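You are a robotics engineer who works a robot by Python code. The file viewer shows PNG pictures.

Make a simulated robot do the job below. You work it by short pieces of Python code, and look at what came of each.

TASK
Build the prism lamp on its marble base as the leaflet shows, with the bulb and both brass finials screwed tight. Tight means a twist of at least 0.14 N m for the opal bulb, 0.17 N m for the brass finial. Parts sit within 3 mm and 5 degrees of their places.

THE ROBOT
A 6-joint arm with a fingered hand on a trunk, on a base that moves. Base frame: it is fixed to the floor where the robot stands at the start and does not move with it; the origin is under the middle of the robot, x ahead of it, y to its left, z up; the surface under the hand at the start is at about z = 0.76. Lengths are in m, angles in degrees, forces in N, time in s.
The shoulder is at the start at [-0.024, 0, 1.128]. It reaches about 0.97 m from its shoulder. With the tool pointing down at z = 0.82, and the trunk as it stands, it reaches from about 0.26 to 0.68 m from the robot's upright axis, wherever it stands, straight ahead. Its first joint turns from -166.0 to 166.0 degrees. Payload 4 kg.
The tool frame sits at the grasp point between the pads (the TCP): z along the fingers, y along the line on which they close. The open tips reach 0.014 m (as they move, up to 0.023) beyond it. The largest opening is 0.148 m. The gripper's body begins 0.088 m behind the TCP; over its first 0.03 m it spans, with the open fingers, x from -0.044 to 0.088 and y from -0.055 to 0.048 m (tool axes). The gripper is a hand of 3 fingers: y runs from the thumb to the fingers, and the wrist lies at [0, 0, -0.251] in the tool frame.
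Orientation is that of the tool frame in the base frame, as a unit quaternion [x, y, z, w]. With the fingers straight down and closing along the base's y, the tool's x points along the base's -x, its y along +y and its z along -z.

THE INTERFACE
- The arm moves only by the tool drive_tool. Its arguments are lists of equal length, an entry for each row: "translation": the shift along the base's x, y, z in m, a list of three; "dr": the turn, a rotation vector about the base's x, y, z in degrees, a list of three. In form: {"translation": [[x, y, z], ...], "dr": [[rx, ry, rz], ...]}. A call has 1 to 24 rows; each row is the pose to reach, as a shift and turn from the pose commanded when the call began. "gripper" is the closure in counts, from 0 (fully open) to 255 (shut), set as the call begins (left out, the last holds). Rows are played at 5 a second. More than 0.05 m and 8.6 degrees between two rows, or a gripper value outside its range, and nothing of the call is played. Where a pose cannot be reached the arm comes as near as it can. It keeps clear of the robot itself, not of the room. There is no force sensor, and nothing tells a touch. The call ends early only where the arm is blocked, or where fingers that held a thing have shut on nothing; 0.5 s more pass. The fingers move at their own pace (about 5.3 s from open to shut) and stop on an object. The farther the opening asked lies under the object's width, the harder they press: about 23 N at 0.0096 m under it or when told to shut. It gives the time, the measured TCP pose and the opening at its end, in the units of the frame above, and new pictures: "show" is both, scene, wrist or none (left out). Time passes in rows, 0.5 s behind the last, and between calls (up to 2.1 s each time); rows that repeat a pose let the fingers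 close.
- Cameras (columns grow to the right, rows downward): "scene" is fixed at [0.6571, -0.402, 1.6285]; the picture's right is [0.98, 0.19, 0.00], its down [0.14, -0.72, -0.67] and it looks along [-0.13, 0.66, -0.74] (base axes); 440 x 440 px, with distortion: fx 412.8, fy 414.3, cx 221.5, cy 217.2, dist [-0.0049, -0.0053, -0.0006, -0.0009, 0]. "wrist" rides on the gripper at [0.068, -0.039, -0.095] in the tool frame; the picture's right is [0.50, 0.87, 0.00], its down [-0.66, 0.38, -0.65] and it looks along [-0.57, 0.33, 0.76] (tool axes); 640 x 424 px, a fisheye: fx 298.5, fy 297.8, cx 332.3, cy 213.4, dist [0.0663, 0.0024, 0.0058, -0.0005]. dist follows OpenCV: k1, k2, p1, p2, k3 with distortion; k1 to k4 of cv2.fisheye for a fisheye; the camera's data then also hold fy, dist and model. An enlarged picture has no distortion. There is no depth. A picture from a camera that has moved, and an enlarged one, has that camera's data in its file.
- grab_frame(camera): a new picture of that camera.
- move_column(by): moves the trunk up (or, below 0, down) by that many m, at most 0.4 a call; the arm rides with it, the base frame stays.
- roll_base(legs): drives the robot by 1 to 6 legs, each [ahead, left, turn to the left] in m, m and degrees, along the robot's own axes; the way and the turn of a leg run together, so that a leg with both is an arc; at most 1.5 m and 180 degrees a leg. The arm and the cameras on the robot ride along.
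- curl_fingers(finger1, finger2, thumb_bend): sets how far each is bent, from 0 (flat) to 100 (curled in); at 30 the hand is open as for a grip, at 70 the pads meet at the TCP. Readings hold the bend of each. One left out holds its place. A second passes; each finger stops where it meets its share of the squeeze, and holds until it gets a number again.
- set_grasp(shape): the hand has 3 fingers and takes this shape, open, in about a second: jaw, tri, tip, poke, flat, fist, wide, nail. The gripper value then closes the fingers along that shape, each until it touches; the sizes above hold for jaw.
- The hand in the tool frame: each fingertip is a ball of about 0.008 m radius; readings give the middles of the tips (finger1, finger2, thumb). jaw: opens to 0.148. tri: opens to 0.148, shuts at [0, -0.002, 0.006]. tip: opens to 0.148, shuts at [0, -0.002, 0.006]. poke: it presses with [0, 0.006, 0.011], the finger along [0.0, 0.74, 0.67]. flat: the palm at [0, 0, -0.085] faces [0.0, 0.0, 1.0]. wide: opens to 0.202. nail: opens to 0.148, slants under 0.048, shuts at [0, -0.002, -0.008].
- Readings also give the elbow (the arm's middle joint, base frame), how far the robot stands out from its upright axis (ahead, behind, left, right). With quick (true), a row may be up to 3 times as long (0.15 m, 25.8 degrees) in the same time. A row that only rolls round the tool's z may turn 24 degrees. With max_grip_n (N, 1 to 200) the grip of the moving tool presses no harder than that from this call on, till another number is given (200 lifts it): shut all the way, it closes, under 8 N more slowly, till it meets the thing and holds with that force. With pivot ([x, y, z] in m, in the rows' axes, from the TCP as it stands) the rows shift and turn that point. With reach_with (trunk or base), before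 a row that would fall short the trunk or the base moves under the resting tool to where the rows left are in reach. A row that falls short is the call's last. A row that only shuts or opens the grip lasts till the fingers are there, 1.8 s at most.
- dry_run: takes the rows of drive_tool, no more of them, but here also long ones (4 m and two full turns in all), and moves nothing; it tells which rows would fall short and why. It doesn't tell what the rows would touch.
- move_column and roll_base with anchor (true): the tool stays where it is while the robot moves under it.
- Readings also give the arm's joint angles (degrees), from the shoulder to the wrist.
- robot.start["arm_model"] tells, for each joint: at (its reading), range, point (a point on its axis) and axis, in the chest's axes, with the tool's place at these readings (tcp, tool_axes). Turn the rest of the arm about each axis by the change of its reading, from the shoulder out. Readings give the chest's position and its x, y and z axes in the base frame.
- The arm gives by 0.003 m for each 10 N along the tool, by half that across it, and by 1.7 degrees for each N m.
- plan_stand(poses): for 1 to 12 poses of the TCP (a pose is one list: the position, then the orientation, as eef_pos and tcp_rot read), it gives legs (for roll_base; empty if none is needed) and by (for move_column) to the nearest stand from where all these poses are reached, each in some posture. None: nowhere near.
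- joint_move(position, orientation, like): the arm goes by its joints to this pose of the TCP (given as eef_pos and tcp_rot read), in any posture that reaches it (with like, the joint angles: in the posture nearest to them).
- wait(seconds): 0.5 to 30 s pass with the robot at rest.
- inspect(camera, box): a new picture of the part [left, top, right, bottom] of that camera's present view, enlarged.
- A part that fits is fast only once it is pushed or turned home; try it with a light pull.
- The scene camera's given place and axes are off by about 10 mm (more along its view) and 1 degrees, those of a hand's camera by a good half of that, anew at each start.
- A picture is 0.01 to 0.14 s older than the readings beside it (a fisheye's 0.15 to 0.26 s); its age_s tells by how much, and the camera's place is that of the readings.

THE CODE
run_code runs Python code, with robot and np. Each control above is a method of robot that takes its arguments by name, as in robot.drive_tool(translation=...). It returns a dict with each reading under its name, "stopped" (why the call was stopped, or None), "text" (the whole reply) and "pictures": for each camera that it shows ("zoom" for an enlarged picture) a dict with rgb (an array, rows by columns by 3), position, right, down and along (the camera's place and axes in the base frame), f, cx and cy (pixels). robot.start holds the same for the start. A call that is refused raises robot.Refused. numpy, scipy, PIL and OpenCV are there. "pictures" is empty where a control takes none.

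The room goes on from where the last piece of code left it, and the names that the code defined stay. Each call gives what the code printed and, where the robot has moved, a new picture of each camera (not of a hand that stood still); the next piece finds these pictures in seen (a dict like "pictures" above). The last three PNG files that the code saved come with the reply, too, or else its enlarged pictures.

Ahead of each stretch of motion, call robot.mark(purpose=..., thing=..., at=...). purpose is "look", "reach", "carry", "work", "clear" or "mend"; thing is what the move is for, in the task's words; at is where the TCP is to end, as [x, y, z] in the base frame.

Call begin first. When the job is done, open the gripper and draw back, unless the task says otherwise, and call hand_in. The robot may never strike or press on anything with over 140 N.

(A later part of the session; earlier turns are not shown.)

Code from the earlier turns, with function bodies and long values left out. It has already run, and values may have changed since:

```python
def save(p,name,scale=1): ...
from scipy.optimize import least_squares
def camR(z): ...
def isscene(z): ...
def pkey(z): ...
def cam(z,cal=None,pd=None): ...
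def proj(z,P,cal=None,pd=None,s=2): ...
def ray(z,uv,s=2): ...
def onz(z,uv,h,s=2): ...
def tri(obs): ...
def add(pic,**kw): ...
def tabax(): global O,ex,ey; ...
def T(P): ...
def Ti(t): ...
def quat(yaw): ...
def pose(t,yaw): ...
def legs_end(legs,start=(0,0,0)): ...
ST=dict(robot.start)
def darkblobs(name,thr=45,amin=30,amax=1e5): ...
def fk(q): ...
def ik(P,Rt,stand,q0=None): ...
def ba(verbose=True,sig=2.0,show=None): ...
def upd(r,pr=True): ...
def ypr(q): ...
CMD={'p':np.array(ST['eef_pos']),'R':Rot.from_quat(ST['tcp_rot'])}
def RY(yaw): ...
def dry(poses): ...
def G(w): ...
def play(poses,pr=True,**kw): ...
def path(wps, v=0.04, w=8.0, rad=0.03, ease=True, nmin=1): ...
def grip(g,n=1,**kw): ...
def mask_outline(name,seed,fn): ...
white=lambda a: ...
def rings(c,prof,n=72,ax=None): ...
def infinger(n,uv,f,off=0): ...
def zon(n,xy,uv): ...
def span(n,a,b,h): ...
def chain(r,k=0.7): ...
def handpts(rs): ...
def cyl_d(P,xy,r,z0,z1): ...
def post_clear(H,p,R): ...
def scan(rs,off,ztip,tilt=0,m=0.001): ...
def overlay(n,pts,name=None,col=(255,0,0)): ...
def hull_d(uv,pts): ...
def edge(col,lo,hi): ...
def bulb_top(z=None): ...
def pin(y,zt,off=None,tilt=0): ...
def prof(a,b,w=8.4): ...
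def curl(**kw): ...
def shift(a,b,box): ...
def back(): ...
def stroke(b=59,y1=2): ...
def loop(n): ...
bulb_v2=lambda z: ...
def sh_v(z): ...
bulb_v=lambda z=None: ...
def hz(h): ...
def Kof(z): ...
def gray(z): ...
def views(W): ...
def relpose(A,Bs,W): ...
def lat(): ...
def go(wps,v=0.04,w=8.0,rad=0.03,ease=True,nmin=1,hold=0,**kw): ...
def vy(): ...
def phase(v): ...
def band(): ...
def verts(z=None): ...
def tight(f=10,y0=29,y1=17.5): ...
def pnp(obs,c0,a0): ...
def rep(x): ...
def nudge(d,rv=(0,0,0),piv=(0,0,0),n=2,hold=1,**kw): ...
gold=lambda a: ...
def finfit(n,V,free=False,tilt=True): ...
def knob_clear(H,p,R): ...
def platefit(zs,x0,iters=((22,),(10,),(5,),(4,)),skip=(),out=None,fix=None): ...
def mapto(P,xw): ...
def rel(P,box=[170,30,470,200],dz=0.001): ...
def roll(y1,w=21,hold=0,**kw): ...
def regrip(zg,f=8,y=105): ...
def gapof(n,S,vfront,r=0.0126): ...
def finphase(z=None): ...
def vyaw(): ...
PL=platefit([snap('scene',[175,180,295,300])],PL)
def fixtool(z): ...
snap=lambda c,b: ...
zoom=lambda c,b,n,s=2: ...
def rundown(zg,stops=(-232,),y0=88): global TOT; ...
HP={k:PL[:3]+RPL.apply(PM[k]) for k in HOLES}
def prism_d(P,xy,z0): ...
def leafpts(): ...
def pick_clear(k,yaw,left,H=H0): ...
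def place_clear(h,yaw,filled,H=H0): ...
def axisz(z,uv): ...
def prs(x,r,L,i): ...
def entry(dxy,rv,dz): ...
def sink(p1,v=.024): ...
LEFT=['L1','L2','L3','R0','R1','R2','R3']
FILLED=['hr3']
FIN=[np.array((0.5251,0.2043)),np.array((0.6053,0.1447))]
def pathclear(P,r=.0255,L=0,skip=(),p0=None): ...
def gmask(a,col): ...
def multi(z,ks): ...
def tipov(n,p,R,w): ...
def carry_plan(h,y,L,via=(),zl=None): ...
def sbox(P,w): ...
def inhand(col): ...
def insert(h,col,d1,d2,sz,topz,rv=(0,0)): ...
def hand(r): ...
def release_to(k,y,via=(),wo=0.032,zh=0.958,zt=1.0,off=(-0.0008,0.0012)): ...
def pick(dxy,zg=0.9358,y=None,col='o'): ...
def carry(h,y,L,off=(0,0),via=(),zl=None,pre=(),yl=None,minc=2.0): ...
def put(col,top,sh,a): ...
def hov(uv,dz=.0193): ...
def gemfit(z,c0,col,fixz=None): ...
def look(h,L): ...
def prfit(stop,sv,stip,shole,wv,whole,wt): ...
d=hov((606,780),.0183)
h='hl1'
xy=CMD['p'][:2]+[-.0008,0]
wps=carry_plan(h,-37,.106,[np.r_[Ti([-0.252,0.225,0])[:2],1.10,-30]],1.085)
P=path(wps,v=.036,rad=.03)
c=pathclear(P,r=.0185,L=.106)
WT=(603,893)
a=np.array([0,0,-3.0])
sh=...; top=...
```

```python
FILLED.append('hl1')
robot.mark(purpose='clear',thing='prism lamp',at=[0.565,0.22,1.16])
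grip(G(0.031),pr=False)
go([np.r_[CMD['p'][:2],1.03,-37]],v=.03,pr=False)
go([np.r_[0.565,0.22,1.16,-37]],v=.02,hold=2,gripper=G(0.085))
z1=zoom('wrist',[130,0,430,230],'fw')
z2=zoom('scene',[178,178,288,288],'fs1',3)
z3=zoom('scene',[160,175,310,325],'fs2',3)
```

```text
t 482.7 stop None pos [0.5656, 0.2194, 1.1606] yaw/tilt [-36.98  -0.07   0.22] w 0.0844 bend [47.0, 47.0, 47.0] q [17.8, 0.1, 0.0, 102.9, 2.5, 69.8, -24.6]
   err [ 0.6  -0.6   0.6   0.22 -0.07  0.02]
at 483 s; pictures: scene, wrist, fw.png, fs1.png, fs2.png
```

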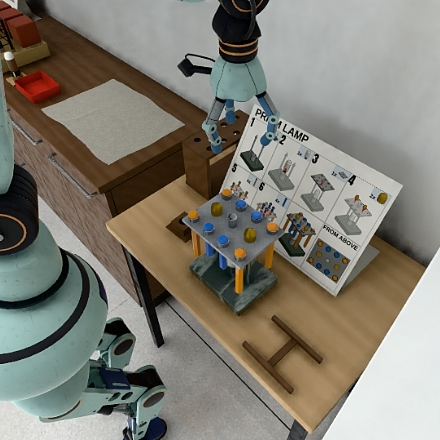

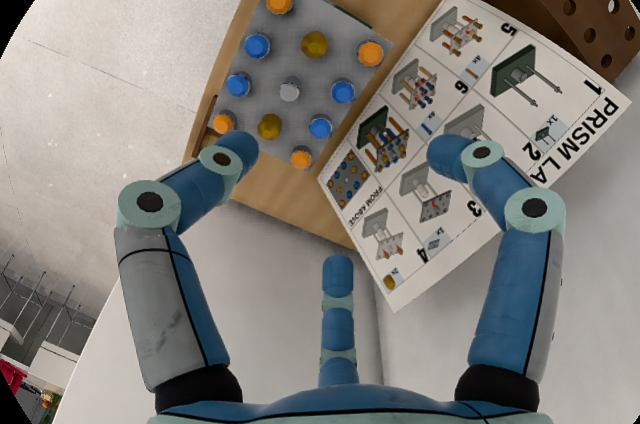

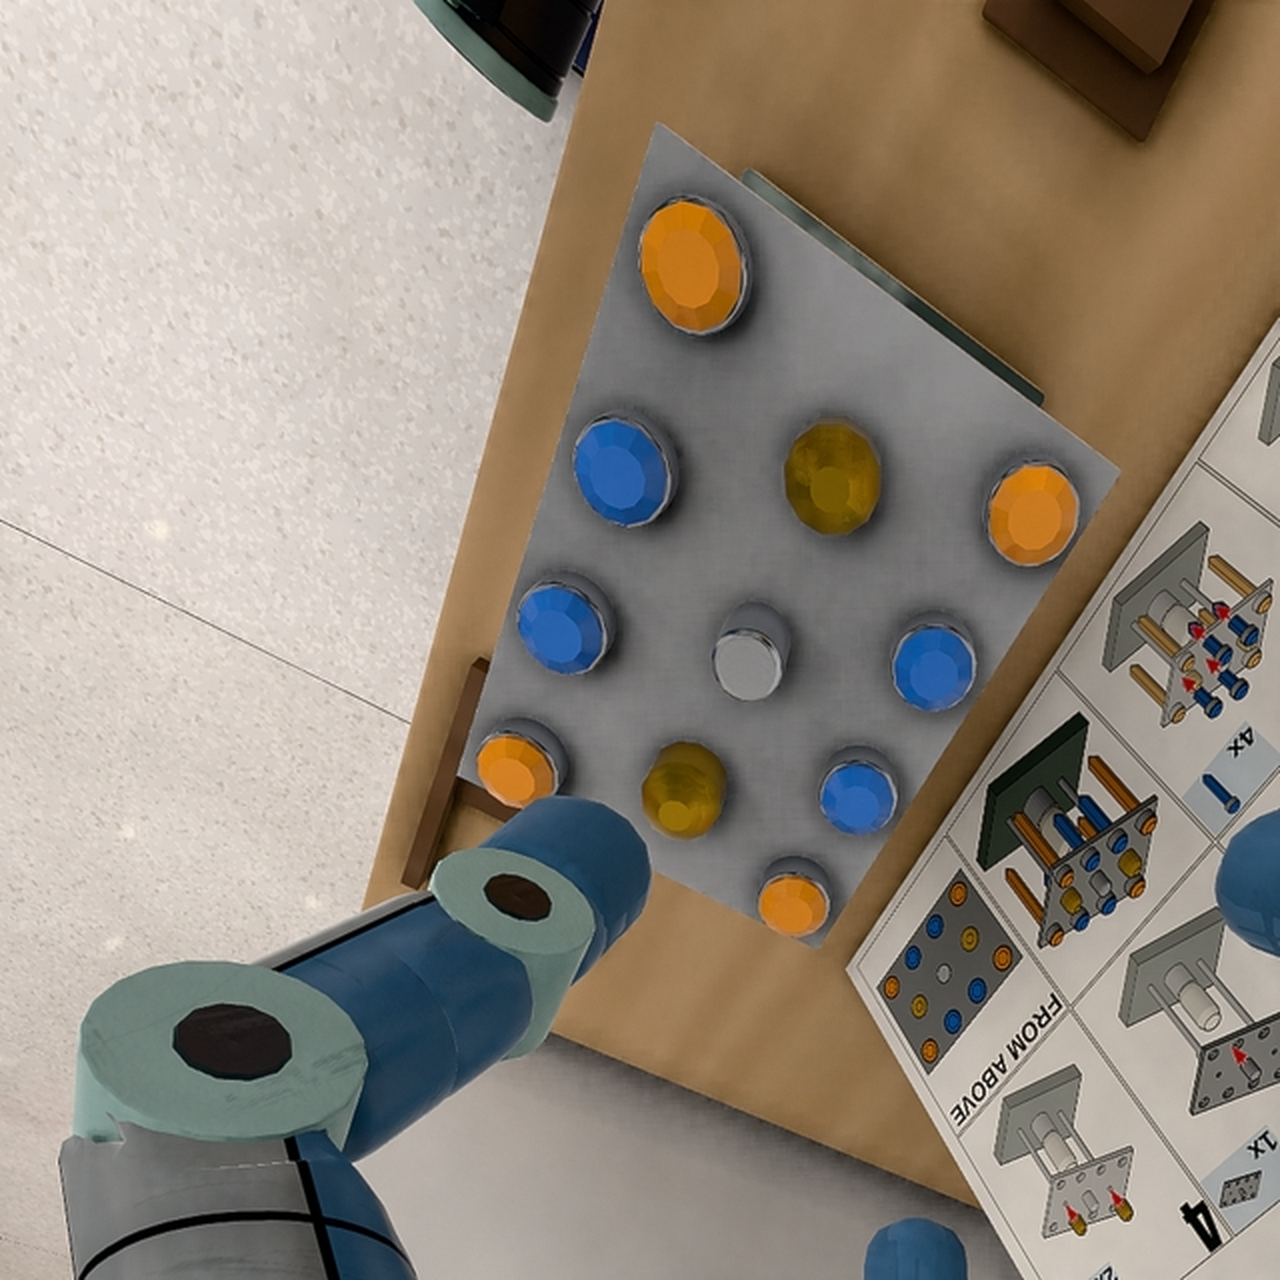

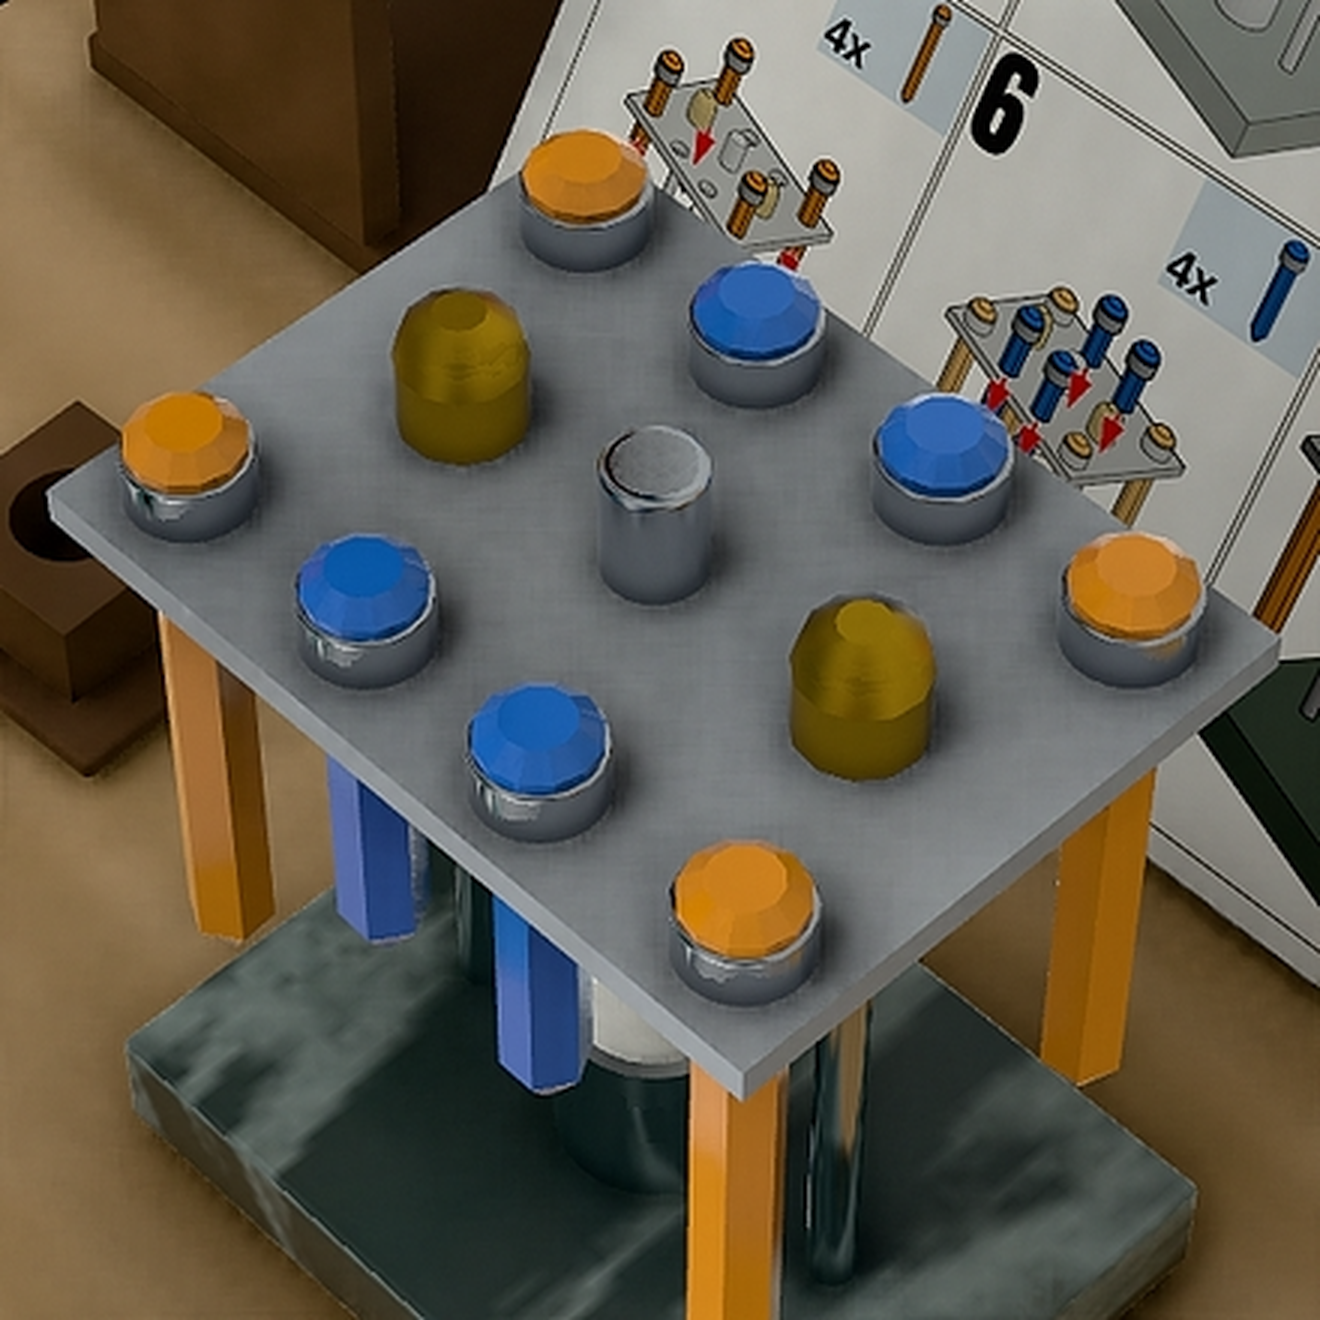

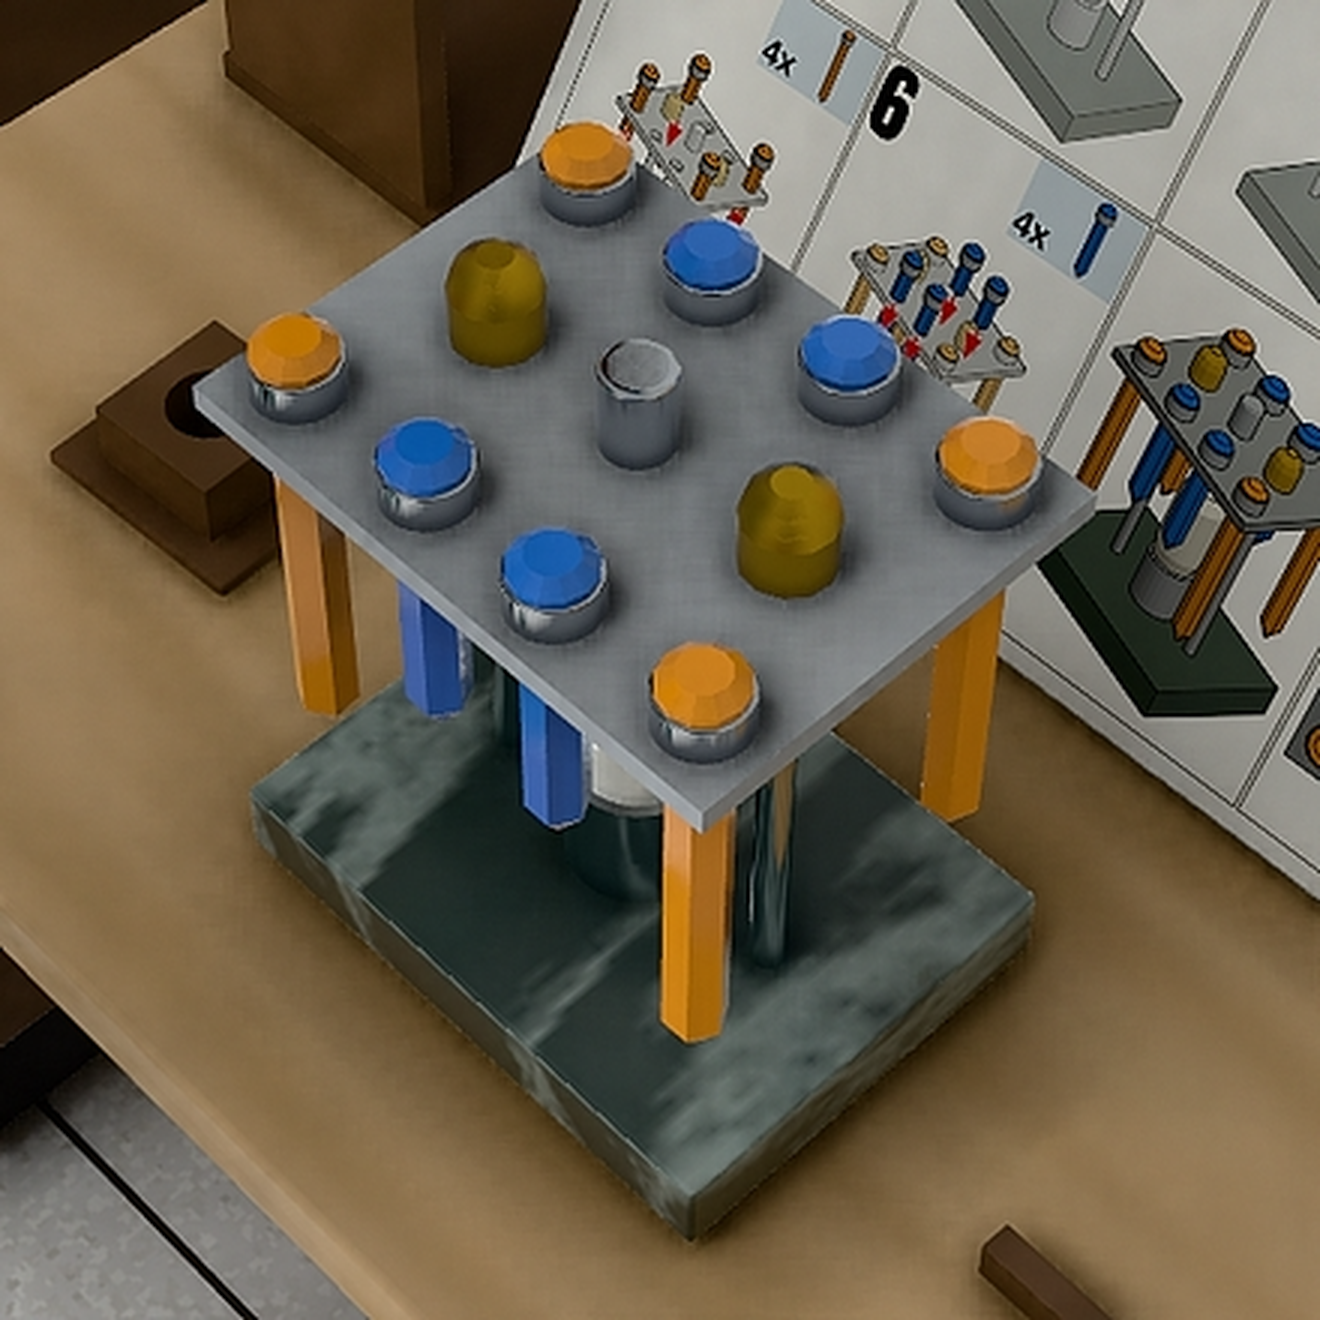

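```python
S={'hl0':(584,156),'hl1':(756,290),'hl2':(943,425),'hl3':(1134,564),'hr0':(183,421),'hr1':(362,564),'hr2':(538,715),'hr3':(744,873),'fL':(461,311),'fR':(864,622)}
Wd={'hr0':(687,265),'hr1':(618,474),'hr2':(557,631),'hr3':(513,774),'hl0':(1033,517),'hl1':(934,673),'hl2':(858,802),'hl3':(793,910),'fL':(830,490),'fR':(674,815)}
N={k:HP[k]+[0,0,.018] for k in HP};N['fL']=np.r_[FIN[0],PL[2]+.027];N['fR']=np.r_[FIN[1],PL[2]+.027]
cs=[onz('fs1',uv,PL[2],s=3) for uv in [(47,490),(1281,636)]];cs.append(2*PL[:3]-onz('fs1',(745,1073),PL[2],s=3))
dw=least_squares(lambda d:(proj('fw',np.array(cs)+d)-[(657,122),(819,948),(1121,470)]).ravel(),np.zeros(3),x_scale=.001);print(dw.x*1e3,np.round(dw.fun,1))
for k in S:
    s=least_squares(lambda p:np.r_[proj('fs1',p,s=3)-S[k],proj('fw',p+dw.x)-Wd[k]],N[k],x_scale=.001);print(k,np.round((s.x-N[k])*1e3,1),np.round(abs(s.fun).max(),1))
```

```text
[ 1.584  -0.9364 -1.4084] [-1.1  1.   1.2  0.3  0.4 -1.4]
hl0 [0.8 0.3 0.4] 1.2
hl1 [ 0.1 -1.2  0.3] 0.9
hl2 [ 0.1 -0.6 -0.4] 1.7
hl3 [-0.8 -0.2 -0.2] 1.9
hr0 [-0.8  0.7  0.4] 1.8
hr1 [0.  0.6 0.3] 1.1
hr2 [-1.7  0.1  0.1] 2.9
hr3 [0.1 0.3 0.2] 3.0
fL [ 0.4 -0.3  0.1] 0.3
fR [-0.1 -1.1  0.8] 0.2
at 483 s; pictures: none, as the robot has not moved
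```

Request:
hand_in()

```text
Handed in.
```

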